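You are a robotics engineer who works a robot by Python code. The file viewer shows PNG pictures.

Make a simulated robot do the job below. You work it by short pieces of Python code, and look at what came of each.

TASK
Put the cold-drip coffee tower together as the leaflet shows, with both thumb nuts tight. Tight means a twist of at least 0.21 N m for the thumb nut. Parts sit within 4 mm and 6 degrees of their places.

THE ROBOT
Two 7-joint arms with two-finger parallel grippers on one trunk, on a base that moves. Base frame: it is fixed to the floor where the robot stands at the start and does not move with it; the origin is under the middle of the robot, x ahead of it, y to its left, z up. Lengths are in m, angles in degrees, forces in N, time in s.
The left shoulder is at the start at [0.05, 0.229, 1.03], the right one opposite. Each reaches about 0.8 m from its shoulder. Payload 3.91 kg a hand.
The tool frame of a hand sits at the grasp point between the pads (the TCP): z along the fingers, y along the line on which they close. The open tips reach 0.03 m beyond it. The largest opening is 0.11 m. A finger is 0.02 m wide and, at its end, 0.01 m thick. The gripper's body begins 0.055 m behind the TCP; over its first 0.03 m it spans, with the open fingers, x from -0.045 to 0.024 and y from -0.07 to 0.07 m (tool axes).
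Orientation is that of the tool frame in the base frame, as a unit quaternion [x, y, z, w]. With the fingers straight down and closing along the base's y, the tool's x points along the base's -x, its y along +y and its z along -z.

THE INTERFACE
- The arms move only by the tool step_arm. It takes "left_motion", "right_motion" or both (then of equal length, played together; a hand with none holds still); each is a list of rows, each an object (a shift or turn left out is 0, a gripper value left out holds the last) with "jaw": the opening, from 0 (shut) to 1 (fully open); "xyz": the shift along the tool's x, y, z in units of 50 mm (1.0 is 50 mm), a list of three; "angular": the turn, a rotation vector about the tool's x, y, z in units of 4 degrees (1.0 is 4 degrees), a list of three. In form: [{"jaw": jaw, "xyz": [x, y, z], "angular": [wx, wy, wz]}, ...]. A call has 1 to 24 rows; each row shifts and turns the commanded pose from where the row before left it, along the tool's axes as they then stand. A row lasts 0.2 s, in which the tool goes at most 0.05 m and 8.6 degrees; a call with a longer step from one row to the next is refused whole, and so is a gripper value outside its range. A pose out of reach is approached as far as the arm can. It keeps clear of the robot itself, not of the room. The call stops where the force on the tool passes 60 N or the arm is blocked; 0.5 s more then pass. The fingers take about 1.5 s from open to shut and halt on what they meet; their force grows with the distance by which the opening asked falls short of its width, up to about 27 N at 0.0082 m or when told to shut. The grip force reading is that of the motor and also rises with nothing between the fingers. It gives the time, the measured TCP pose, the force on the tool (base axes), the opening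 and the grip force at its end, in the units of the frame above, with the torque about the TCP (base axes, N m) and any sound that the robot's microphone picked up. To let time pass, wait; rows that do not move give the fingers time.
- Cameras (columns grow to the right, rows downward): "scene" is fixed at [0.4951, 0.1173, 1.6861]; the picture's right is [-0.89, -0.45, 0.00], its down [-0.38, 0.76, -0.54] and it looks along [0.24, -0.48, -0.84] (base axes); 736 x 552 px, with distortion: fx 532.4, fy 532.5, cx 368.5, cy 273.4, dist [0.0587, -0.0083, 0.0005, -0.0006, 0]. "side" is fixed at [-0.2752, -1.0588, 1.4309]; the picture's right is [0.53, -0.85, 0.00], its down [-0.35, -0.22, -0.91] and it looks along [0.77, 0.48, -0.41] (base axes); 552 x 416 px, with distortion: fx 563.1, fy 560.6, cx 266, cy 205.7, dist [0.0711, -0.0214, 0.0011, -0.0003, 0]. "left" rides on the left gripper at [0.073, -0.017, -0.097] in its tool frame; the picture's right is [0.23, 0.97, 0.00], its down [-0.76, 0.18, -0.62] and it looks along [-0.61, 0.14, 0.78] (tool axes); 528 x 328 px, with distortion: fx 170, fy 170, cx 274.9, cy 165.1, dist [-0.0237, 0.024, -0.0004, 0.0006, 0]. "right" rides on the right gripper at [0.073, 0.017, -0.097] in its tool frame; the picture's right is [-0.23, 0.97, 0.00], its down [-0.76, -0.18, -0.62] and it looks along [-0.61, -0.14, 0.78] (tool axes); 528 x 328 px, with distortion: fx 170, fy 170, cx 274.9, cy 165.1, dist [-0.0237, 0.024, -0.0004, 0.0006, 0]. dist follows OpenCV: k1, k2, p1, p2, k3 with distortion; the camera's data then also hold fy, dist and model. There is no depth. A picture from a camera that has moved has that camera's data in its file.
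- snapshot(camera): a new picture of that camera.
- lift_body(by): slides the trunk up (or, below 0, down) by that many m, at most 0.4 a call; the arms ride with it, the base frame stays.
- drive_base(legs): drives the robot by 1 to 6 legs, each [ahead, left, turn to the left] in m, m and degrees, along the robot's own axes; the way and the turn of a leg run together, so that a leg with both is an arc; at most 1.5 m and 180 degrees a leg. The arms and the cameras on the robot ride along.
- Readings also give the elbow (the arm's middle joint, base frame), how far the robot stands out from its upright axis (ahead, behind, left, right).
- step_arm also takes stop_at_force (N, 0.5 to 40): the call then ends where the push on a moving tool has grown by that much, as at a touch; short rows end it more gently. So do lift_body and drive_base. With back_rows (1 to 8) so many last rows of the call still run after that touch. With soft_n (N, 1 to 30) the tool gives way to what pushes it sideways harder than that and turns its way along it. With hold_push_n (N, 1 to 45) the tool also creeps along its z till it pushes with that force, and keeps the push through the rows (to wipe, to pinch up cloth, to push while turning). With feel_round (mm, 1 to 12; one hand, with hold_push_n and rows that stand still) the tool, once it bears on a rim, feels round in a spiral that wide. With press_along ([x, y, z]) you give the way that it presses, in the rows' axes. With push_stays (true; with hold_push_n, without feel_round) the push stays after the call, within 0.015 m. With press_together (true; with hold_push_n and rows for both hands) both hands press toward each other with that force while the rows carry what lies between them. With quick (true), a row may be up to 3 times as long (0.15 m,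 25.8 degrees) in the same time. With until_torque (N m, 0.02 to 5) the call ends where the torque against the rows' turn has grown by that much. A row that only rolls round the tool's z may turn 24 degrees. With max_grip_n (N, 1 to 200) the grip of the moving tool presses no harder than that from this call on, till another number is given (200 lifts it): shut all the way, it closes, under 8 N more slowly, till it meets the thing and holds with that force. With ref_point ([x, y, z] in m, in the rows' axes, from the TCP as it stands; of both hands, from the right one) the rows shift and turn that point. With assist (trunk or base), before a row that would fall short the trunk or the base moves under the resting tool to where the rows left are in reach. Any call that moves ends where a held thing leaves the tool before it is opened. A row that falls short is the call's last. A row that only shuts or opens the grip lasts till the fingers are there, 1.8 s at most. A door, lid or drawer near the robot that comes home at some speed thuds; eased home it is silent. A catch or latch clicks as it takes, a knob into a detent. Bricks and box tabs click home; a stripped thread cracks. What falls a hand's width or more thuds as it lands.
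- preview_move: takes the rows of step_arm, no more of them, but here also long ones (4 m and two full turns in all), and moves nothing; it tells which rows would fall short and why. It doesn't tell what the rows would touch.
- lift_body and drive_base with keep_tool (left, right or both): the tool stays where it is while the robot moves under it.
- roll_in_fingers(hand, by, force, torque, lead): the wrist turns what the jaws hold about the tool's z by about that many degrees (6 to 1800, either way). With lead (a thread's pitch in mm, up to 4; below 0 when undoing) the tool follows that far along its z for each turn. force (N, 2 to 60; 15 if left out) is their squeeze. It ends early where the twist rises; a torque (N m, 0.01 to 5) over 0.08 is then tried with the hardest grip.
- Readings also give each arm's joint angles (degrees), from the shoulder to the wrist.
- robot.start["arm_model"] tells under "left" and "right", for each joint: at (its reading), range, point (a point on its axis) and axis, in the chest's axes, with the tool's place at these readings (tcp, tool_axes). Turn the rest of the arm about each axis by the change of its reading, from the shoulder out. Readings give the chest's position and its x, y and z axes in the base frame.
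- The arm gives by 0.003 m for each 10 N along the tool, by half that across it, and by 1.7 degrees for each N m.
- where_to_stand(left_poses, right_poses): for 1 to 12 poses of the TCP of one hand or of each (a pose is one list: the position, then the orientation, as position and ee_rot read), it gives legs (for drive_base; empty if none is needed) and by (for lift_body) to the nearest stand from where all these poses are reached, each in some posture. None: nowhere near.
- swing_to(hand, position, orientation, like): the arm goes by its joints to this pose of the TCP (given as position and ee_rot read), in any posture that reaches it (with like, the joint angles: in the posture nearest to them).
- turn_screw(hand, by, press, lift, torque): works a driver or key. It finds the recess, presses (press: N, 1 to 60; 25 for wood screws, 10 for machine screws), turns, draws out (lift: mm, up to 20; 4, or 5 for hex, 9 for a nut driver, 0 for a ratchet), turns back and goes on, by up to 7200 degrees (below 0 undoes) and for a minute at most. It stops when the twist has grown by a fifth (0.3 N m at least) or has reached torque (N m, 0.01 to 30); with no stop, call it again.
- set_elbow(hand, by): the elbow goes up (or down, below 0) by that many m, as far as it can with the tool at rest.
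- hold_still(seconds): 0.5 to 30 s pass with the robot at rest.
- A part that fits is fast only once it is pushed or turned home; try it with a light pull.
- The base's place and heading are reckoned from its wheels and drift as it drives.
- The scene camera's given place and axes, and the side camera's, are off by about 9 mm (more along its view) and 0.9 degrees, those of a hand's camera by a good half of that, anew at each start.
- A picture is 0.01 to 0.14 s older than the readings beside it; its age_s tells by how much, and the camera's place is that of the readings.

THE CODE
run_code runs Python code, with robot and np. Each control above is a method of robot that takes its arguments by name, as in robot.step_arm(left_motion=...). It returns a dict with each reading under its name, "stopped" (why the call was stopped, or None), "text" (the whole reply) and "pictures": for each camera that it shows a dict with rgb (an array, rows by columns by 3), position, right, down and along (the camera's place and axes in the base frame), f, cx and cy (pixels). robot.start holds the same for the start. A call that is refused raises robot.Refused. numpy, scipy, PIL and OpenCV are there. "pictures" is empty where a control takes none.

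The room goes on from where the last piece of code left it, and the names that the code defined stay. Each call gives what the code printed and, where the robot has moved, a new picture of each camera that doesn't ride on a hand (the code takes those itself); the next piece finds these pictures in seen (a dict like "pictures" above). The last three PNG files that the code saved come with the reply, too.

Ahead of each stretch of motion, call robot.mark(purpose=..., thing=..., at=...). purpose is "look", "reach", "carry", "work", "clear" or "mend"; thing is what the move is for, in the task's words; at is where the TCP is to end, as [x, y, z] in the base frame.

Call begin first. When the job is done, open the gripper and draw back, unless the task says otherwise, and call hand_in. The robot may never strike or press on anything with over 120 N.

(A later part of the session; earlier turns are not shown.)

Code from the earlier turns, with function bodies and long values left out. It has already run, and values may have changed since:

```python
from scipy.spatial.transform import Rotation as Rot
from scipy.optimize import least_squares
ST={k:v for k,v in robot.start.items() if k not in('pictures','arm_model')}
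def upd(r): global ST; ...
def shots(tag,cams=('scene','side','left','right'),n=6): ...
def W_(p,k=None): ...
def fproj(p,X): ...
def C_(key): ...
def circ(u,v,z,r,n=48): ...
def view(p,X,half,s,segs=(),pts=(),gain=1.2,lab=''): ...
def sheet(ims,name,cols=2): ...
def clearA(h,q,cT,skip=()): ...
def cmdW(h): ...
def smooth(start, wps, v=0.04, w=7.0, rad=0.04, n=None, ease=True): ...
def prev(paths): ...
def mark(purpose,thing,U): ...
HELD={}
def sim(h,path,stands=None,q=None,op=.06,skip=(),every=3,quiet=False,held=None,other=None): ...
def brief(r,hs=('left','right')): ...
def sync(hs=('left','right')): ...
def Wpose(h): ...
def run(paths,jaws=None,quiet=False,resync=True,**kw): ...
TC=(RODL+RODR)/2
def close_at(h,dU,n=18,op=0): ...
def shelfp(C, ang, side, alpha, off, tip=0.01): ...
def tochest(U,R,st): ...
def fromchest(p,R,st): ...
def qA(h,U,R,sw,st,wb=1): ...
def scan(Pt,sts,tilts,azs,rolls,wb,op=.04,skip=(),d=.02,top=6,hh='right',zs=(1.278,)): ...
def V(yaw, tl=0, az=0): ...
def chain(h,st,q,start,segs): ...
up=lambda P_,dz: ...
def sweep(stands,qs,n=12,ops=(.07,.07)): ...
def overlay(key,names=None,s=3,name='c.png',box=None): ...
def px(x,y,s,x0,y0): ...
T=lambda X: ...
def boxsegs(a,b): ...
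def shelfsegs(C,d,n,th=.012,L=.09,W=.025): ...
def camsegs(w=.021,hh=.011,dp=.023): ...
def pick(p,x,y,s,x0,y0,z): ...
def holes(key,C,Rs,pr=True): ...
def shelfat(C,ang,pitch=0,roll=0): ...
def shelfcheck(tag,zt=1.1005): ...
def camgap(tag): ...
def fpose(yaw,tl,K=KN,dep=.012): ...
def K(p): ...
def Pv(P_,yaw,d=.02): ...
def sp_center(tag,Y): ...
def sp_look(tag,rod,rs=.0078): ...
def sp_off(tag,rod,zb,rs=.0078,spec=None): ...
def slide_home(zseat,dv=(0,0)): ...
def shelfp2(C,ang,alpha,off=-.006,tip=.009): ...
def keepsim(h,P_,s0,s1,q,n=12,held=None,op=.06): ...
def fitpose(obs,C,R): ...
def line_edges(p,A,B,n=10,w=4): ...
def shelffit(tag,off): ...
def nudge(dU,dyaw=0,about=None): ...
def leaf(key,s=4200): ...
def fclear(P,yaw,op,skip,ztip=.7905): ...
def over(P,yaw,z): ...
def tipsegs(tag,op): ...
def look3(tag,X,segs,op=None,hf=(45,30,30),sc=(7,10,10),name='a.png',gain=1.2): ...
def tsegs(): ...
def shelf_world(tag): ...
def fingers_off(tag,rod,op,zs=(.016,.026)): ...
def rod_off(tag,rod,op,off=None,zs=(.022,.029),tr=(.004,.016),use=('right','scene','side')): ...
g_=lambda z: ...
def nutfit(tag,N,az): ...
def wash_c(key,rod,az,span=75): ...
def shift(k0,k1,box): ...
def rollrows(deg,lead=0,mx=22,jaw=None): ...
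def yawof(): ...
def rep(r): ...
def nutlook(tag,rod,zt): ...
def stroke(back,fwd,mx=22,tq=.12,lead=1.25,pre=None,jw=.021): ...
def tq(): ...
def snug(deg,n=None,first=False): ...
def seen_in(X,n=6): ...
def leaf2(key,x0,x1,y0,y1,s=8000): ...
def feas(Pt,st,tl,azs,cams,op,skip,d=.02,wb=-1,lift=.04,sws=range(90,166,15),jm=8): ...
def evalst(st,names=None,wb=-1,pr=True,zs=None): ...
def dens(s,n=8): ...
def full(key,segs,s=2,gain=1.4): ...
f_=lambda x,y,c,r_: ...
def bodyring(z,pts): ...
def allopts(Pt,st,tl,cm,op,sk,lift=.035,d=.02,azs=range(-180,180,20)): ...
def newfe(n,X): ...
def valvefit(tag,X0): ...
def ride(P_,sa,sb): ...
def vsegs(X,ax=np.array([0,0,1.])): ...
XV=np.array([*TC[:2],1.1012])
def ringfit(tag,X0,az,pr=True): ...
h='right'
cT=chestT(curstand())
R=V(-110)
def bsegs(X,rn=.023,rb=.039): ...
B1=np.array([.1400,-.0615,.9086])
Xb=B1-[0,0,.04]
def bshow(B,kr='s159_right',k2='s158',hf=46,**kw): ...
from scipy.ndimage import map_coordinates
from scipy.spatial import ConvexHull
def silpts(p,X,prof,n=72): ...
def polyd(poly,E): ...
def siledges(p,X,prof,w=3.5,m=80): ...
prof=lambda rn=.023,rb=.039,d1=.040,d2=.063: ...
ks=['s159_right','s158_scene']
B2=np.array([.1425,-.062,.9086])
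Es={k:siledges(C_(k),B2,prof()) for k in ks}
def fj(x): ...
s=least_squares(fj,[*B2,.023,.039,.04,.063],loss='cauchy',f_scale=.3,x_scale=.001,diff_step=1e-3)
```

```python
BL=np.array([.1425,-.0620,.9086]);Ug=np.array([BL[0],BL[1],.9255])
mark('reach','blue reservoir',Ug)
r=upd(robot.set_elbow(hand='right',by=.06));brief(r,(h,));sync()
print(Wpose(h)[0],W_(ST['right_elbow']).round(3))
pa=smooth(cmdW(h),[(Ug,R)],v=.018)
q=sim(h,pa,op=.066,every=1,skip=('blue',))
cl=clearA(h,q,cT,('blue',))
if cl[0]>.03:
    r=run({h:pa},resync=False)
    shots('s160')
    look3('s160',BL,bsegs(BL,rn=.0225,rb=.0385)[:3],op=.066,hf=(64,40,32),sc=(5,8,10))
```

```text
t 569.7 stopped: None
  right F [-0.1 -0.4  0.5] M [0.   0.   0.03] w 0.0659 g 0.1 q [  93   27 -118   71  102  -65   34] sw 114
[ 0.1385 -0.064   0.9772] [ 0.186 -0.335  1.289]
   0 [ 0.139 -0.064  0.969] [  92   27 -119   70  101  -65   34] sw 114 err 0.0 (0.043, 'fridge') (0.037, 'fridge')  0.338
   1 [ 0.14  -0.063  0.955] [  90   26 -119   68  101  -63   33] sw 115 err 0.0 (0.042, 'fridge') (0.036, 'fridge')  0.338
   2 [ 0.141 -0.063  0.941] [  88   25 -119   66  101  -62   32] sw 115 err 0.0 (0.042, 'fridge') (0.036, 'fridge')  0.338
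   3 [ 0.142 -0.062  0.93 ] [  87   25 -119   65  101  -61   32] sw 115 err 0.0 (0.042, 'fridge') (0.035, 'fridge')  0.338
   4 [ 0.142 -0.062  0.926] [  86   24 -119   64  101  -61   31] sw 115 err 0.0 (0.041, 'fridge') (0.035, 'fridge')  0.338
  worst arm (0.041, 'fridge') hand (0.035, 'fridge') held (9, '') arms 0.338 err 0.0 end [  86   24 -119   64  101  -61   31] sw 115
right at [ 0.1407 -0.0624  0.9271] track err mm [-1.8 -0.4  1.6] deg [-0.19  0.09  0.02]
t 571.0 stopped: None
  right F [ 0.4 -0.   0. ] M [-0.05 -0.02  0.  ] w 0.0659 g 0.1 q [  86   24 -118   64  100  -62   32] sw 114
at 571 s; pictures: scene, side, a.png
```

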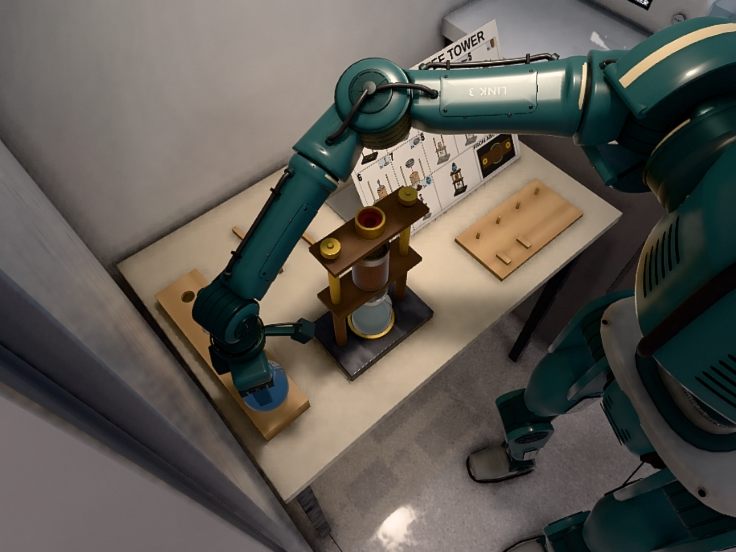

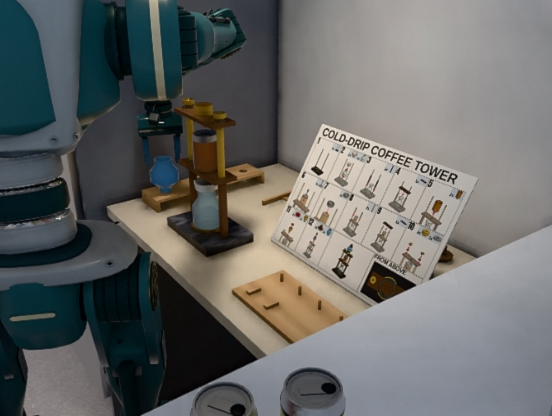

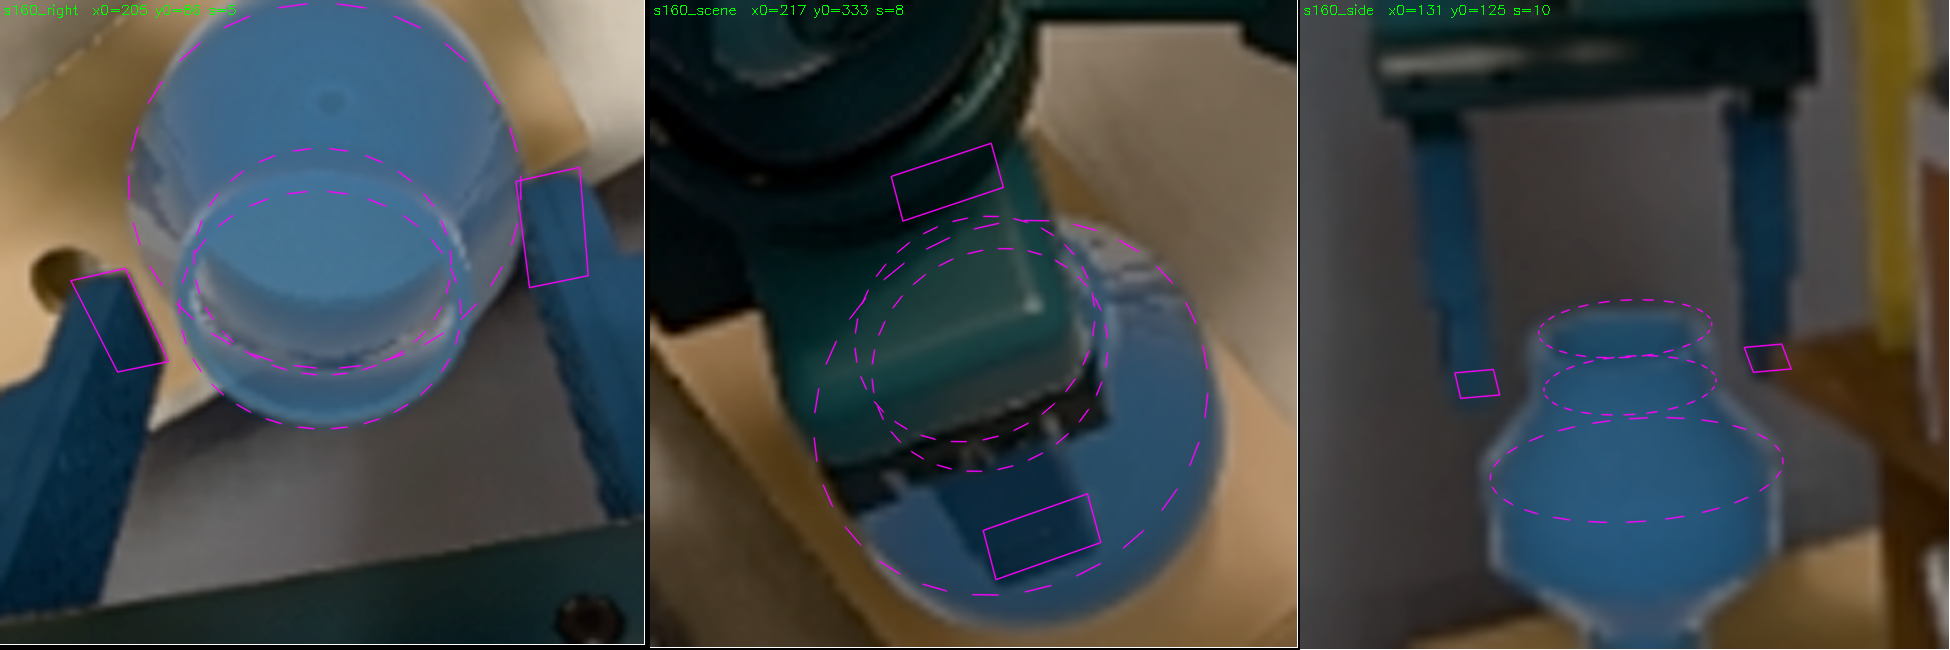

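```python
mark('reach','blue reservoir',Ug)
r=close_at(h,np.array([.0012,0,-.002]),n=22)
shots('s161')
print(Wpose(h))
look3('s161',BL,bsegs(BL,rn=.0225,rb=.0385)[:3],op=ST['right_gripper_width'],hf=(64,40,32),sc=(5,8,10))
```

```text
t 572.3 stopped: None
  right F [ 0.4  0.4 -0.6] M [-0.    0.03  0.01] w 0.0471 g 21.5 q [  85   24 -117   63  100  -62   31] sw 114
(array([ 0.1432, -0.0623,  0.9239]), array([[-0.3418, -0.9397, -0.0069],
       [-0.9398,  0.3418,  0.0013],
       [ 0.0011,  0.007 , -1.    ]]))
at 572 s; pictures: scene, side, a.png
```

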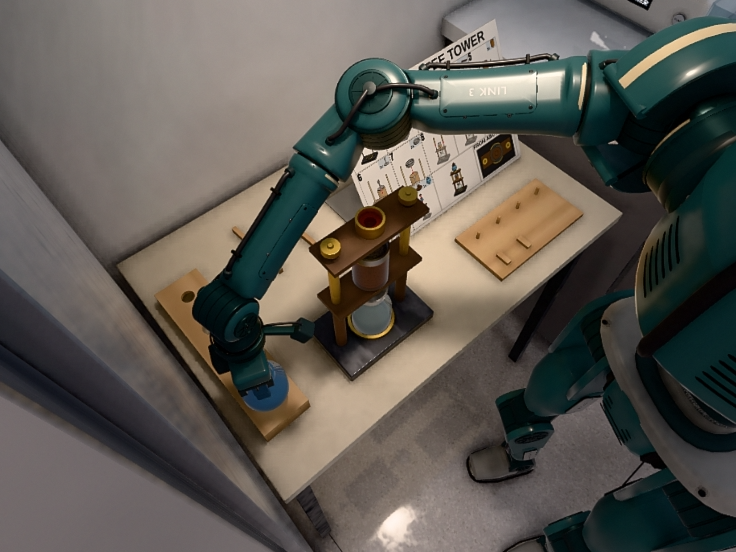

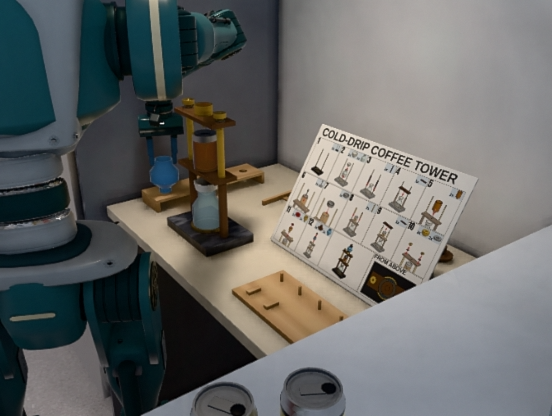

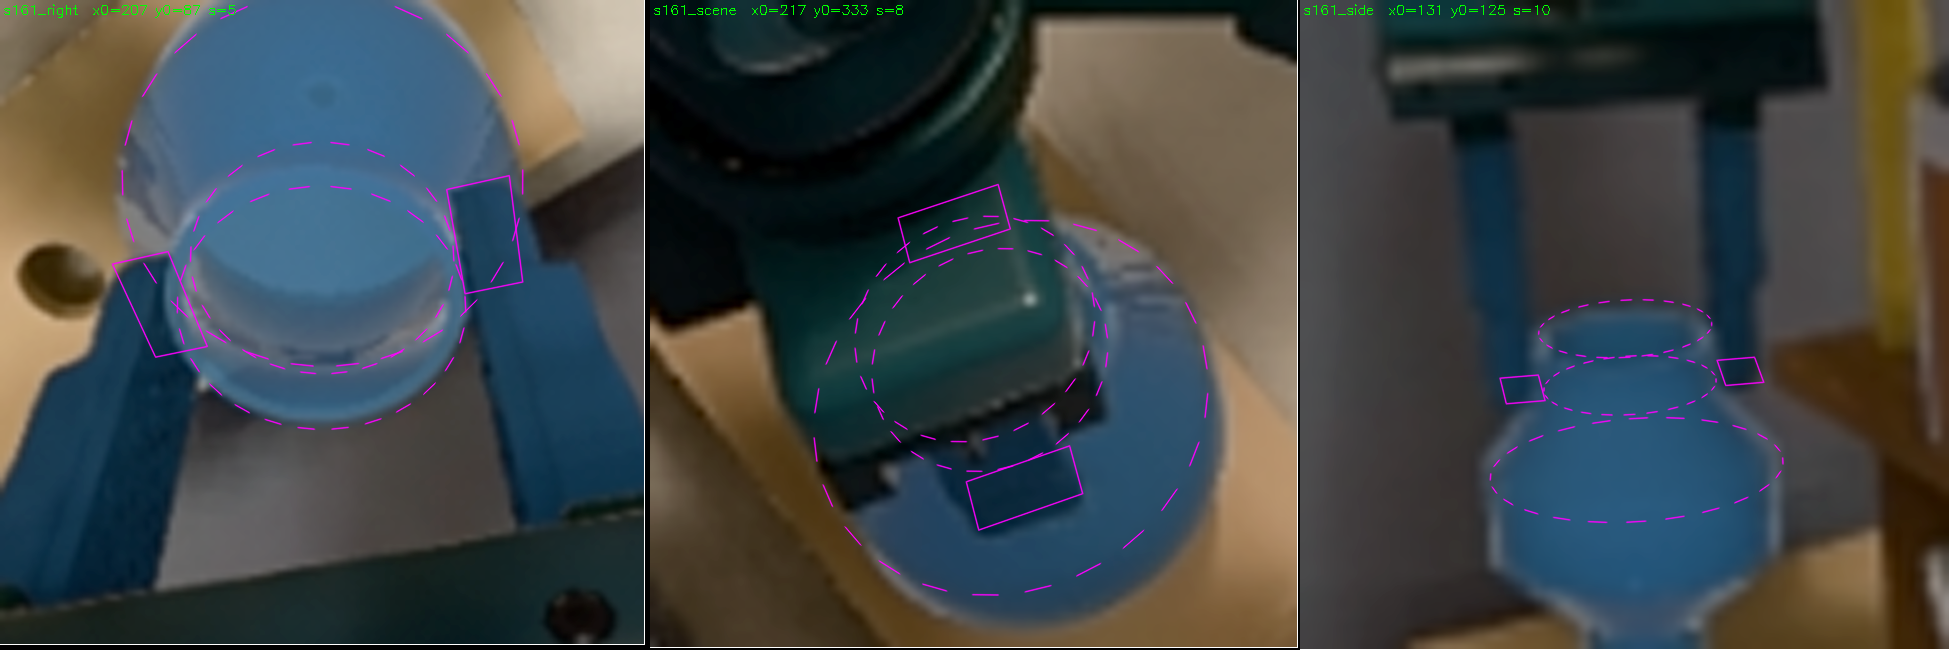

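```python
Pg=cmdW(h);F0=np.array(ST['right_force'])
mark('carry','blue reservoir',[TC[0],TC[1],1.215])
pa=smooth(Pg,[up(Pg,.085)],v=.012)
r=run({h:pa},resync=False)
shots('s162')
U,Rr=Wpose(h);Bh=U+[0,0,-.0175]
sg=bsegs(Bh,rn=.0238,rb=.039)
sheet([view(C_('s162_right'),Bh-[0,0,.04],64,5,sg,gain=1.3),view(C_('s162_scene'),Bh-[0,0,.05],46,7,sg,gain=1.3),view(C_('s162_side'),Bh-[0,0,.06],36,9,[],gain=1.5)],'a.png',3)
```

```text
right at [ 0.1407 -0.0608  1.008 ] track err mm [-2.5  1.5 -0.9] deg [0.04 0.02 0.02]
t 574.6 stopped: None
Traceback (most recent call last):
  File "code42", line 21, in run
    if not quiet: brief(r,tuple(RS))
                  ~~~~~^^^^^^^^^^^^^
  File "code41", line 30, in brief
    q=ST[h+'_joint angles'];print(' ',h,'F',(RW()@ST[h+'_force']).round(1),'M',(RW()@ST[h+'_ft_torque']).round(2),'w',ST[h+'_gripper_width'],'g',ST[h+'_gripper_force'],'q',np.round(q).astype(int),'sw',round(swivel(h,q)))
                                                                                                                                                                                                               ~~~~~~^^^^^
  File "code11", line 35, in swivel
    f=FK(h,q);n=f['W']-f['S'];n/=np.linalg.norm(n);dn=np.array([0,0,-1.])+n*n[2];dn/=np.linalg.norm(dn);ou=np.cross(n,dn)*SG[h];e=f['E']-f['S']
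  File "code11", line 10, in FK
    return dict(p=W+R[:,2]*.19,R=R,S=Sh,E=E,W=W,E0=Sh+R3@[0,0,-.31],a4=R3[:,1],a6=R5[:,1],F=E+R4@[-.02,0,-.09],
                    ~^^^^^
IndexError: too many indices for array: array is 1-dimensional, but 2 were indexed
at 575 s; pictures: scene, side
```

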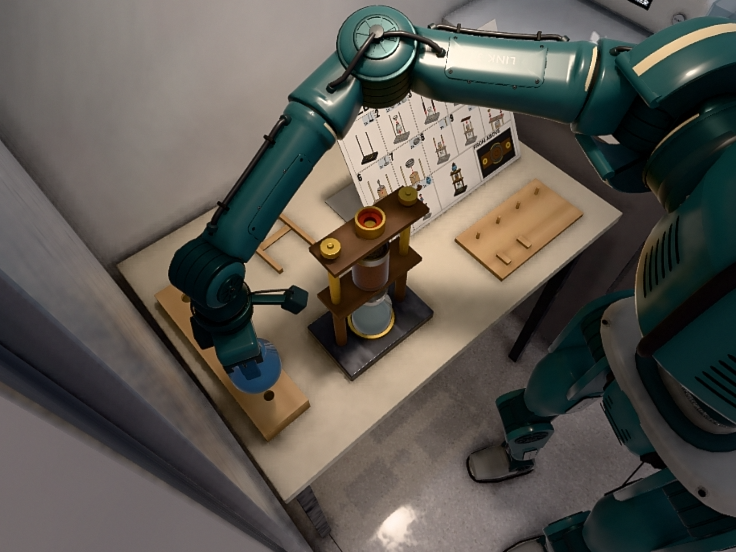

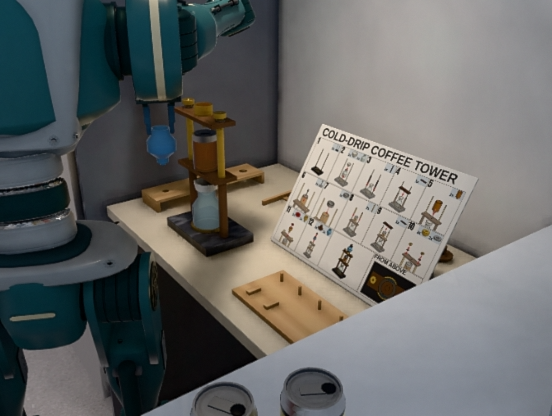

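```python
F0=np.diag([-1,1,-1.])
brief(r,(h,))
shots('s162')
U,Rr=Wpose(h);Bh=U+[0,0,-.0175]
sg=bsegs(Bh,rn=.0238,rb=.039)
sheet([view(C_('s162_right'),Bh-[0,0,.04],64,5,sg,gain=1.3),view(C_('s162_side'),Bh-[0,0,.06],36,9,sg,gain=1.5),view(C_('s162_side'),Bh-[0,0,.06],36,9,[],gain=2.0)],'a.png',3)
sheet([view(C_('s162_scene'),np.array([BL[0],BL[1],.8145]),20,15,[circ(BL[0],BL[1],.8145,.008)],gain=1.3),view(C_('s162_scene'),XV,20,15,[circ(*XV,.0208),circ(XV[0],XV[1],1.09,.0085)],gain=1.5)],'b.png',2)
```

```text
t 572.3 stopped: None
  right F [ 0.2 -0.  -1.2] M [0.02 0.01 0.02] w 0.0468 g 20.9 q [  95   28 -116   71  103  -69   33] sw 112
at 575 s; pictures: a.png, b.png
```

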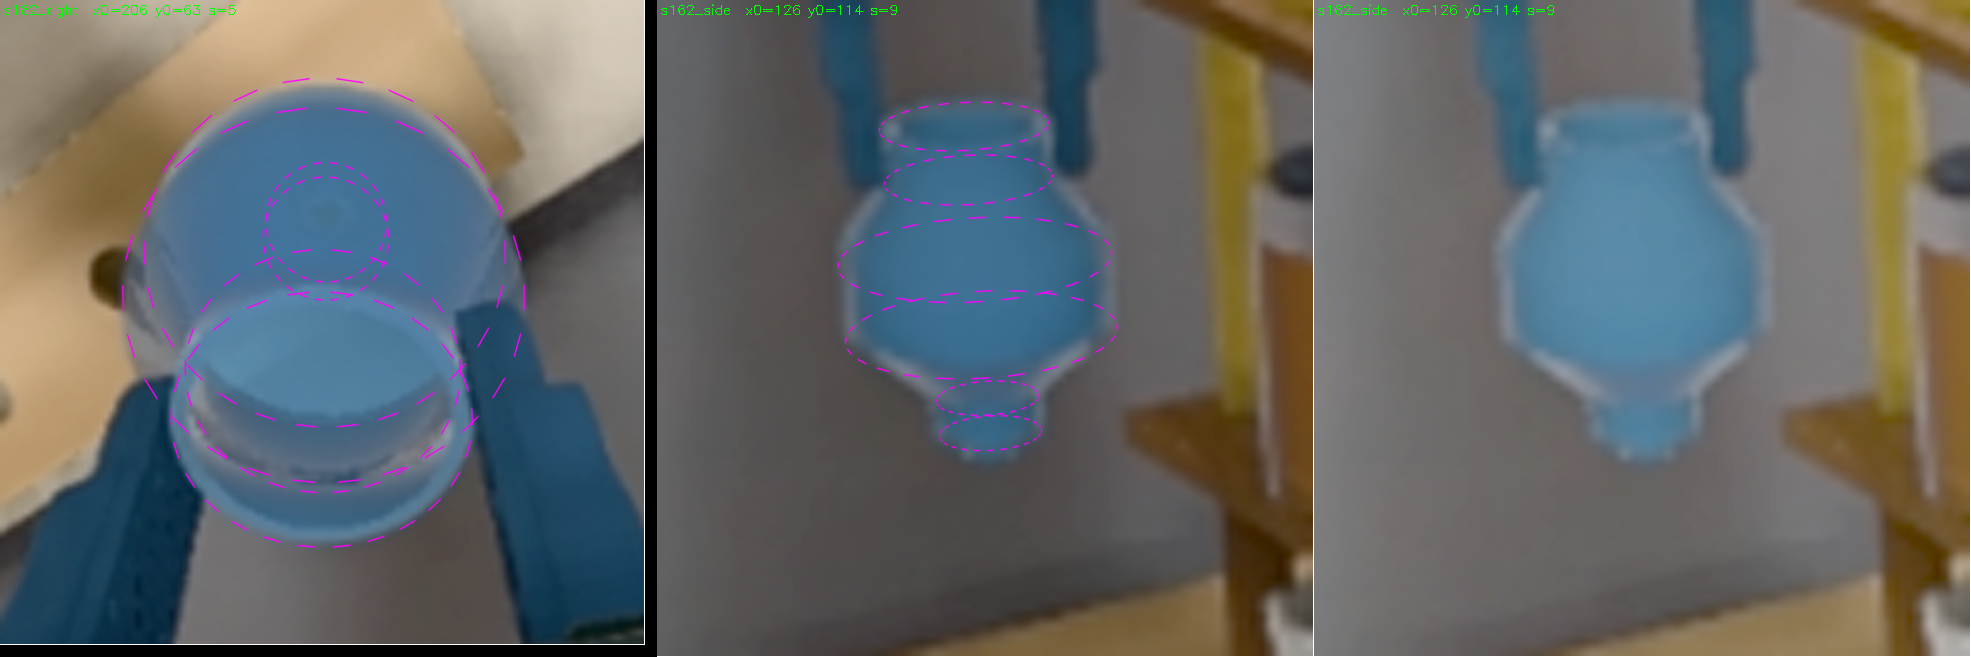

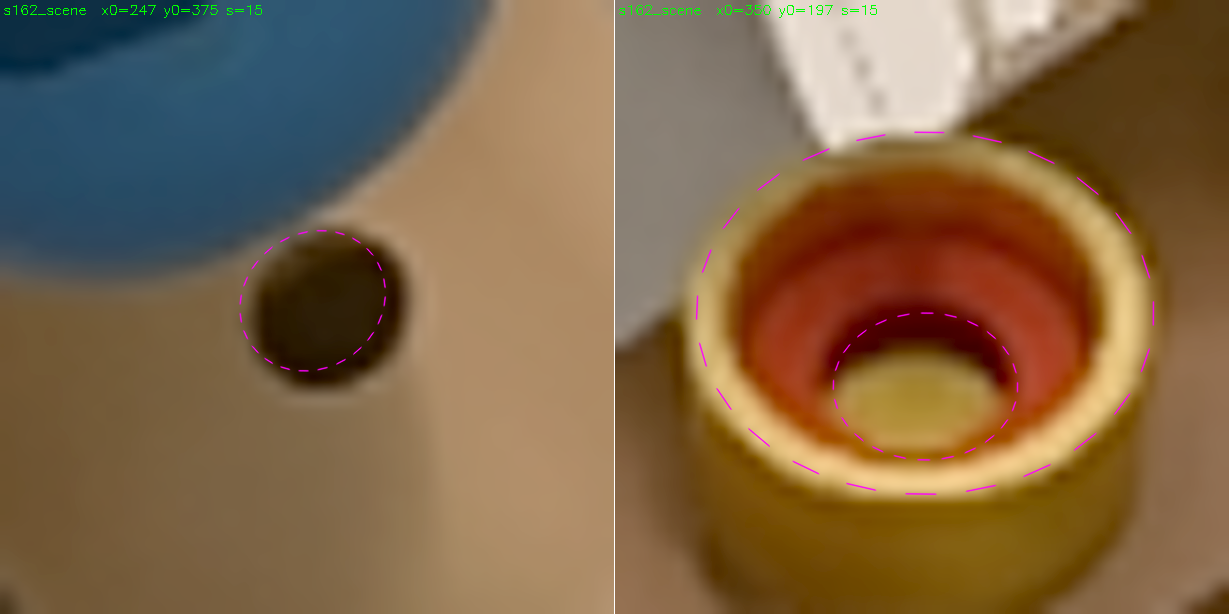

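```python
sync()
Pg=cmdW(h);Rb=Pg[1]
Rv=V(-110)
print('tilt now',np.degrees(Rot.from_matrix(Rb@Rv.T).as_rotvec()).round(2))
HELD[h]=(np.array([0,0,.0175]),np.eye(3))
hb=np.vstack([circ(0,0,d,r,16) for d,r in ((0,.024),(.04,.039),(.063,.039),(.0925,.0155),(.099,.008))])
Pt=(np.array([.1452,-.2889,1.224]),Rb)
wps=[(np.array([.142,-.085,1.21]),Rb),(np.array([.143,-.16,1.252]),Rb),(np.array([.1452,-.2889,1.252]),Rb),Pt]
pa=smooth(Pg,wps,v=.028,rad=.035)
q=sim(h,pa,op=.047,every=1,skip=('blue',),held=hb)
print(len(pa));prev({h:pa})
```

```text
tilt now [0.11 0.41 0.03]
   0 [ 0.141 -0.062  1.022] [  96   29 -115   73  103  -70   34] sw 112 err 0.0 (0.042, 'fridge') (0.036, 'fridge') (0.048, 'fridge') 0.338
   1 [ 0.141 -0.066  1.048] [  99   30 -115   75  104  -73   34] sw 111 err 0.0 (0.044, 'fridge') (0.039, 'fridge') (0.051, 'fridge') 0.338
   2 [ 0.141 -0.069  1.074] [ 102   31 -114   76  105  -75   35] sw 110 err 0.0 (0.048, 'fridge') (0.042, 'fridge') (0.055, 'fridge') 0.338
   3 [ 0.141 -0.072  1.1  ] [ 105   32 -113   77  106  -78   35] sw 110 err 0.0 (0.051, 'fridge') (0.045, 'fridge') (0.058, 'fridge') 0.338
   4 [ 0.141 -0.075  1.126] [ 107   33 -112   78  107  -81   35] sw 109 err 0.0 (0.054, 'fridge') (0.048, 'fridge') (0.061, 'fridge') 0.338
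   5 [ 0.142 -0.078  1.152] [ 110   33 -112   78  109  -83   35] sw 108 err 0.0 (0.057, 'fridge') (0.051, 'fridge') (0.064, 'fridge') 0.338
   6 [ 0.142 -0.081  1.178] [ 112   33 -111   78  110  -86   34] sw 108 err 0.0 (0.06, 'fridge') (0.055, 'fridge') (0.067, 'fridge') 0.338
   7 [ 0.142 -0.087  1.203] [ 115   34 -110   78  111  -89   34] sw 107 err 0.0 (0.066, 'fridge') (0.061, 'fridge') (0.073, 'fridge') 0.338
   8 [ 0.142 -0.105  1.221] [ 117   37 -109   82  112  -91   35] sw 106 err 0.0 (0.084, 'fridge') (0.079, 'fridge') (0.073, 'nutL') 0.338
   9 [ 0.143 -0.128  1.234] [ 120   40 -109   87  113  -92   37] sw 105 err 0.0 (0.106, 'fridge') (0.101, 'fridge') (0.066, 'nutL') 0.338
   10 [ 0.143 -0.151  1.246] [ 122   44 -109   91  113  -94   38] sw 103 err 0.0 (0.129, 'fridge') (0.122, 'nutL') (0.053, 'nutL') 0.338
   11 [ 0.143 -0.177  1.252] [ 125   48 -109   96  114  -95   39] sw 102 err 0.0 (0.154, 'fridge') (0.122, 'nutL') (0.041, 'nutL') 0.338
   12 [ 0.144 -0.203  1.252] [ 126   52 -109  102  114  -96   41] sw 100 err 0.0 (0.18, 'fridge') (0.122, 'nutL') (0.035, 'nutL') 0.338
   13 [ 0.144 -0.229  1.252] [ 128   57 -109  107  114  -97   42] sw 98 err 0.0 (0.205, 'fridge') (0.122, 'nutL') (0.035, 'nutL') 0.338
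   14 [ 0.145 -0.255  1.252] [ 130   61 -109  112  114  -99   43] sw 95 err 0.0 (0.231, 'self') (0.12, 'valveT') (0.034, 'valveT') 0.338
   15 [ 0.145 -0.28   1.248] [ 132   66 -110  116  114 -100   43] sw 93 err 0.0 (0.217, 'self') (0.117, 'valveT') (0.03, 'valveT') 0.338
   16 [ 0.145 -0.289  1.233] [ 132   68 -111  119  112  -99   43] sw 92 err 0.0 (0.211, 'self') (0.101, 'valveT') (0.015, 'valveT') 0.338
   17 [ 0.145 -0.289  1.224] [ 131   69 -111  120  111  -98   44] sw 93 err 0.0 (0.21, 'self') (0.092, 'valveT') (0.006, 'valveT') 0.338
  worst arm (0.042, 'fridge') hand (0.036, 'fridge') held (0.006, 'valveT') arms 0.338 err 0.0 end [ 131   69 -111  120  111  -98   44] sw 93
18
every row is in reach
at 575 s; pictures: scene, side
```

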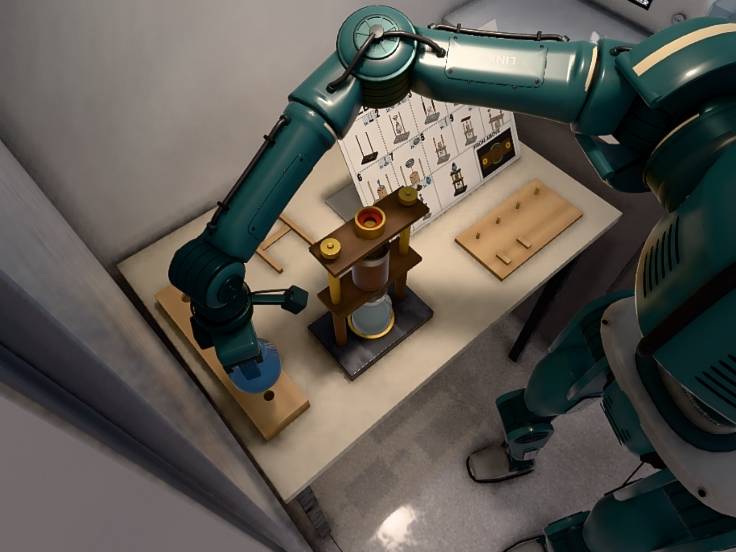

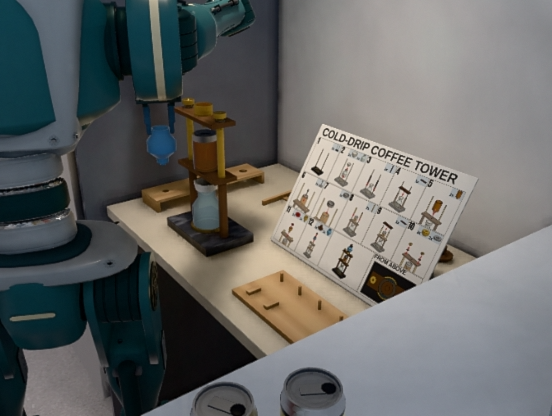

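```python
Pt=(np.array([.1452,-.2889,1.228]),Rb)
wps=[(np.array([.142,-.085,1.21]),Rb),(np.array([.143,-.16,1.25]),Rb),(np.array([.1452,-.2889,1.25]),Rb),Pt]
pa=smooth(Pg,wps,v=.028,rad=.03)
mark('carry','blue reservoir',[.1452,-.2889,1.2])
r=run({h:pa},resync=False)
shots('s163')
U,Rr=Wpose(h);Bh=U+[0,0,-.0175]
def bsegs(X,rn=.0238,rb=.039):
    u,v,z=X
    return [circ(u,v,z,rn),circ(u,v,z-.016,rn),circ(u,v,z-.038,rb),circ(u,v,z-.062,rb),circ(u,v,z-.082,.0155),circ(u,v,z-.0925,.0155),circ(u,v,z-.099,.0075)]
sg=bsegs(Bh)+[circ(*XV,.0208)]
Xc=np.array([XV[0],XV[1],1.125])
sheet([view(C_('s163_right'),Bh-[0,0,.04],64,5,sg,gain=1.3),view(C_('s163_scene'),Xc,46,7,sg,gain=1.5),view(C_('s163_side'),Xc,36,9,sg,gain=1.5)],'a.png',3)
```

```text
right at [ 0.1446 -0.2899  1.2292] track err mm [-0.6 -1.   1.2] deg [ 0.02 -0.12 -0.05]
t 578.3 stopped: None
  right F [ 0.3 -0.1 -1.5] M [-0.02  0.01  0.04] w 0.0468 g 21.6 q [ 132   68 -112  119  112  -98   44] sw 93
at 578 s; pictures: scene, side, a.png
```

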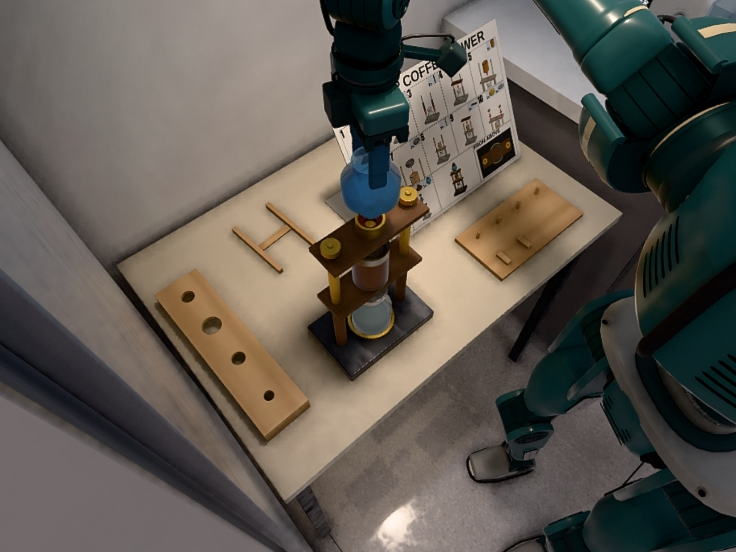

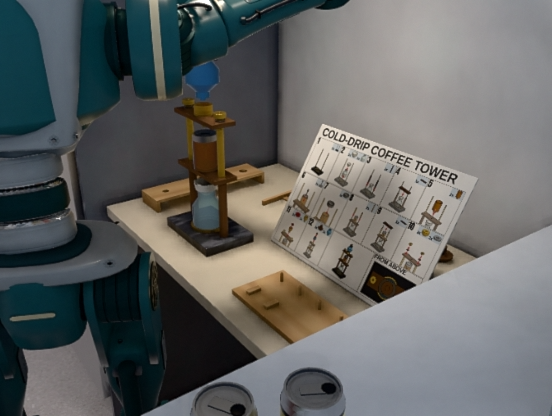

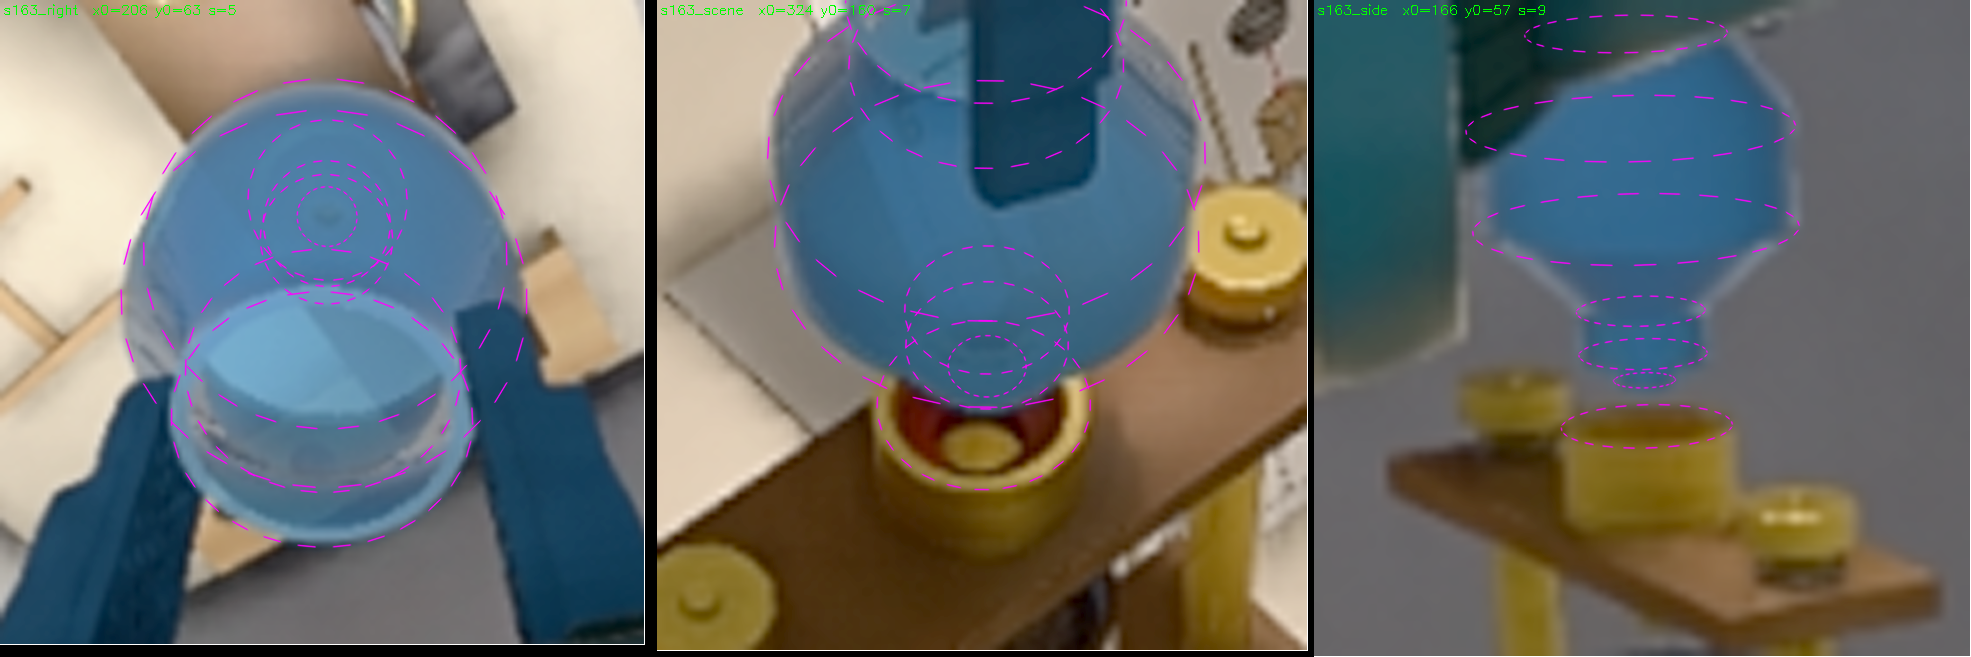

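```python
def wedge(p,X,r,w=.004,dzs=(-.002,0,.002)):
    # left/right silhouette edges of an upright cylinder at X: returns lateral offset (m) along n, radius
    d=X-p['position'];n=np.array([d[1],-d[0],0]);n/=np.linalg.norm(n);im=p['rgb'].astype(float);o=[]
    for sg_ in(-1,1):
        ts=np.arange(r-w,r+w,.0001);gr=0
        for dz in dzs:
            Q=fproj(p,X+[0,0,dz]+sg_*ts[:,None]*n);s=np.array([map_coordinates(im[...,k],[Q[:,1],Q[:,0]],order=3) for k in range(3)]);gr=gr+np.linalg.norm(np.gradient(s,axis=1),axis=0)
        o.append(sg_*ts[np.argmax(gr)])
    return n,(o[0]+o[1])/2,(o[1]-o[0])/2
A=[];b=[]
for c,lst in (('side',[(1.124,.0155)]),('scene',[(1.174,.039)])):
    p=C_('s163_'+c)
    n,oc,rc=wedge(p,np.array([XV[0],XV[1],1.093 if c=='side' else 1.098]),.0208);print(c,'cup',n.round(2),round(oc*1e3,2),round(rc*1e3,2))
    for z,rr in lst:
        n,ob,rb=wedge(p,np.array([XV[0],XV[1],z]),rr);print('   blue',z,round(ob*1e3,2),round(rb*1e3,2));A.append(n[:2]);b.append(ob-oc)
print(np.linalg.solve(np.array(A),np.array(b))*1e3)
print(wedge(C_('s163_side'),np.array([XV[0],XV[1],1.155]),.039)[1:],wedge(C_('s163_scene'),np.array([XV[0],XV[1],1.155]),.039)[1:])
```

```text
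side cup [ 0.88 -0.48  0.  ] 0.3 21.0
   blue 1.124 0.2 14.1
scene cup [-0.64 -0.77  0.  ] -2.35 19.15
   blue 1.174 2.7 40.2
[-2.5396 -4.4614]
(np.float64(-0.0027000000000000773), np.float64(0.03950000000000013)) (np.float64(0.0006500000000000186), np.float64(0.037150000000000065))
at 578 s; pictures: none, as the robot has not moved
```

```python
Xc=np.array([XV[0],XV[1],1.125])
ax=[np.array([[XV[0],XV[1],1.07],[XV[0],XV[1],1.2]])]
sheet([view(C_('s163_scene'),np.array([XV[0],XV[1],1.135]),40,12,ax,gain=1.5),view(C_('s163_side'),Xc,24,20,ax,gain=1.7)],'a.png',2)
for c in('scene','side'):
    p=C_('s163_'+c)
    for z in(1.1012,1.124,1.15,1.174): print(c,z,fproj(p,np.array([XV[0],XV[1],z]))[0].round(2),round(np.linalg.norm(np.array([XV[0],XV[1],z])-p['position'])/p['f']*1e3,3))
```

```text
scene 1.1012 [370.17 217.2 ] 1.373
scene 1.124 [370.13 206.53] 1.339
scene 1.15 [370.07 193.62] 1.302
scene 1.174 [370.02 180.92] 1.268
side 1.1012 [202.5  103.84] 2.261
side 1.124 [201.96  93.59] 2.251
side 1.15 [201.34  81.69] 2.241
side 1.174 [200.75  70.5 ] 2.232
at 578 s; pictures: a.png
```

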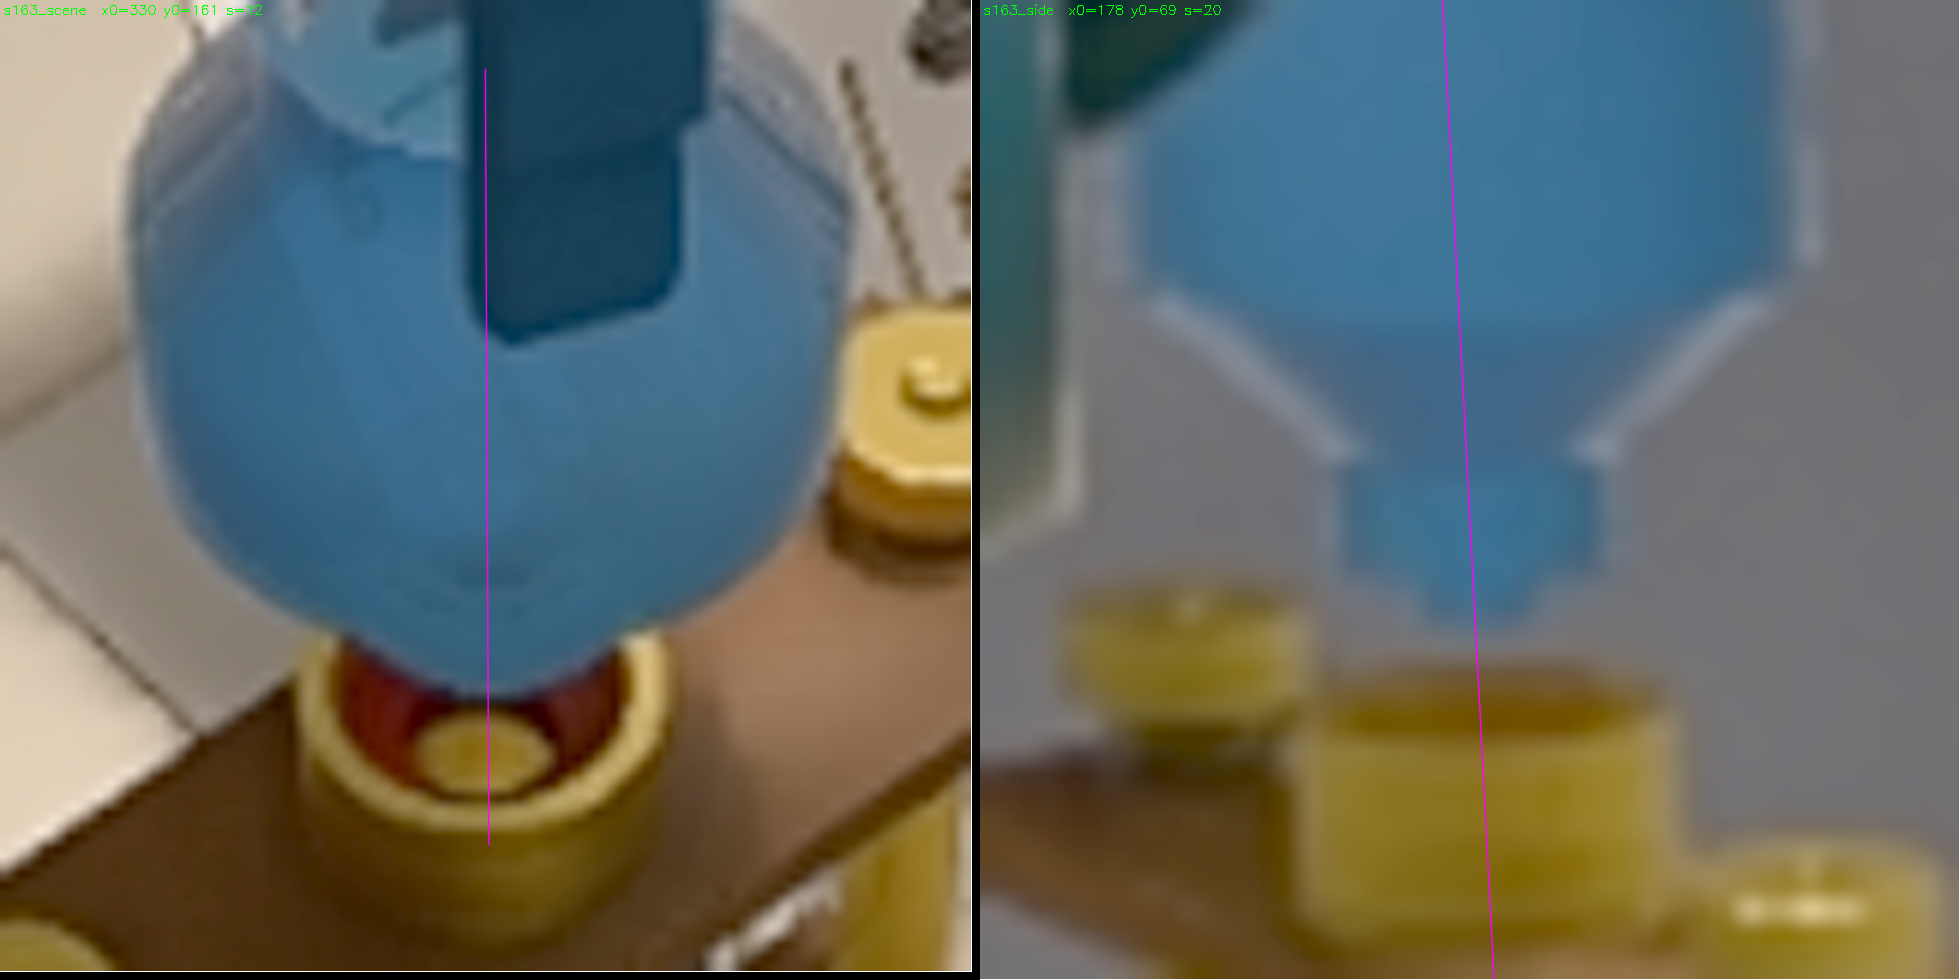

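```python
P1=cmdW(h);d0=np.array([.0004,.0007,0])
path=[(P1[0]+d0+[0,0,-d],P1[1]) for d in (.004,.009,.013,.016,.019,.0215,.0235,.025,.0265,.0278,.029,.030,.031,.032)]
mark('carry','blue reservoir',path[-3][0])
r=run({h:path},stop_at_force=3.0)
shots('s164')
U,Rr=Wpose(h);Bs=np.array([XV[0],XV[1],1.1825])
sg=bsegs(Bs)+[circ(*XV,.0208)]
sheet([view(C_('s164_right'),Bs-[0,0,.04],64,5,sg,gain=1.3),view(C_('s164_scene'),Xc,46,7,sg,gain=1.5),view(C_('s164_side'),Xc,36,9,sg,gain=1.5)],'a.png',3)
```

```text
right at [ 0.1466 -0.2883  1.2046] track err mm [ 1.  -0.1  8.6] deg [-0.04 -0.06 -0.05]
t 580.8 stopped: stopped in row 10 (right hand): the force on the tool changed by as much as was asked; the commanded pose now lies on the row's line, as far along as the tool got
  right F [-0.2 -0.1 -1.8] M [ 0.02 -0.   -0.01] w 0.0468 g 20.6 q [ 129   70 -112  121  109  -95   44] sw 94
  > stopped in row 10 (right hand): the force on the tool changed by as much as was asked; the commanded pose now lies on the row's line, as far along as the tool got
at 581 s; pictures: scene, side, a.png
```

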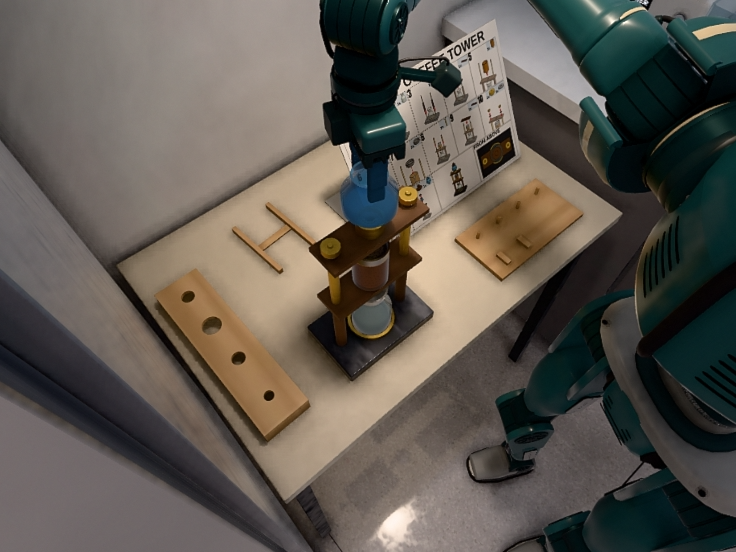

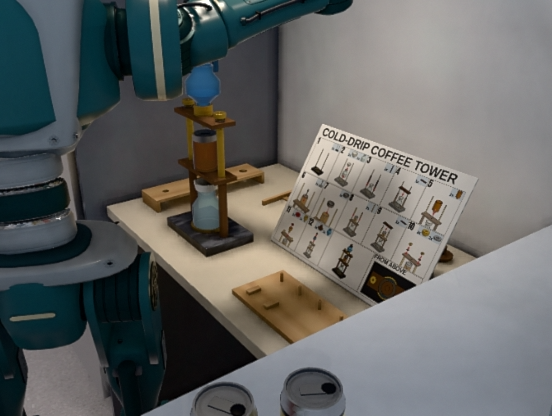

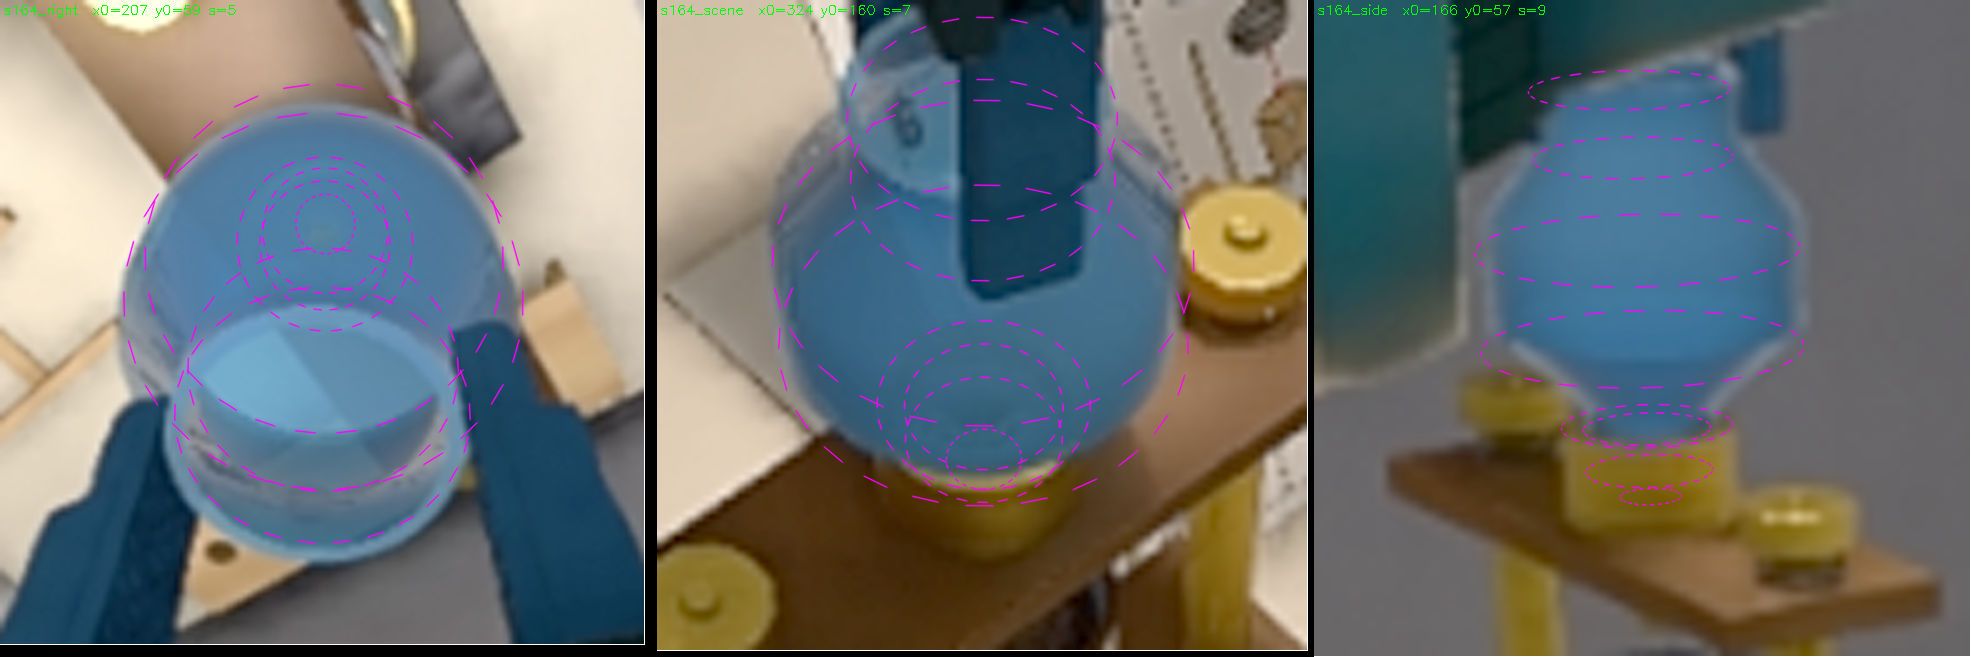

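```python
P1=cmdW(h);d0=np.array([-.001,0,0])
path=[(P1[0]+d0+[0,0,-d],P1[1]) for d in (.0005,.0012)]+[(P1[0]+d0+[0,0,-.0012],P1[1])]*4
mark('carry','blue reservoir',P1[0]+d0-[0,0,.003])
r=run({h:path},hold_push_n=3.0)
shots('s165')
U,Rr=Wpose(h)
sheet([view(C_('s165_right'),Bs-[0,0,.04],64,5,sg,gain=1.3),view(C_('s165_scene'),Xc,46,7,sg,gain=1.5),view(C_('s165_side'),Xc,36,9,sg,gain=1.5)],'a.png',3)
```

```text
right at [ 0.1446 -0.287   1.2022] track err mm [-1.   1.3 -1.3] deg [ 0.12  0.01 -0.01]
t 582.2 stopped: None
  right F [-0.2  0.8  3.1] M [ 0.05 -0.06  0.  ] w 0.0468 g 21.1 q [ 129   70 -112  121  108  -95   44] sw 94
at 582 s; pictures: scene, side, a.png
```

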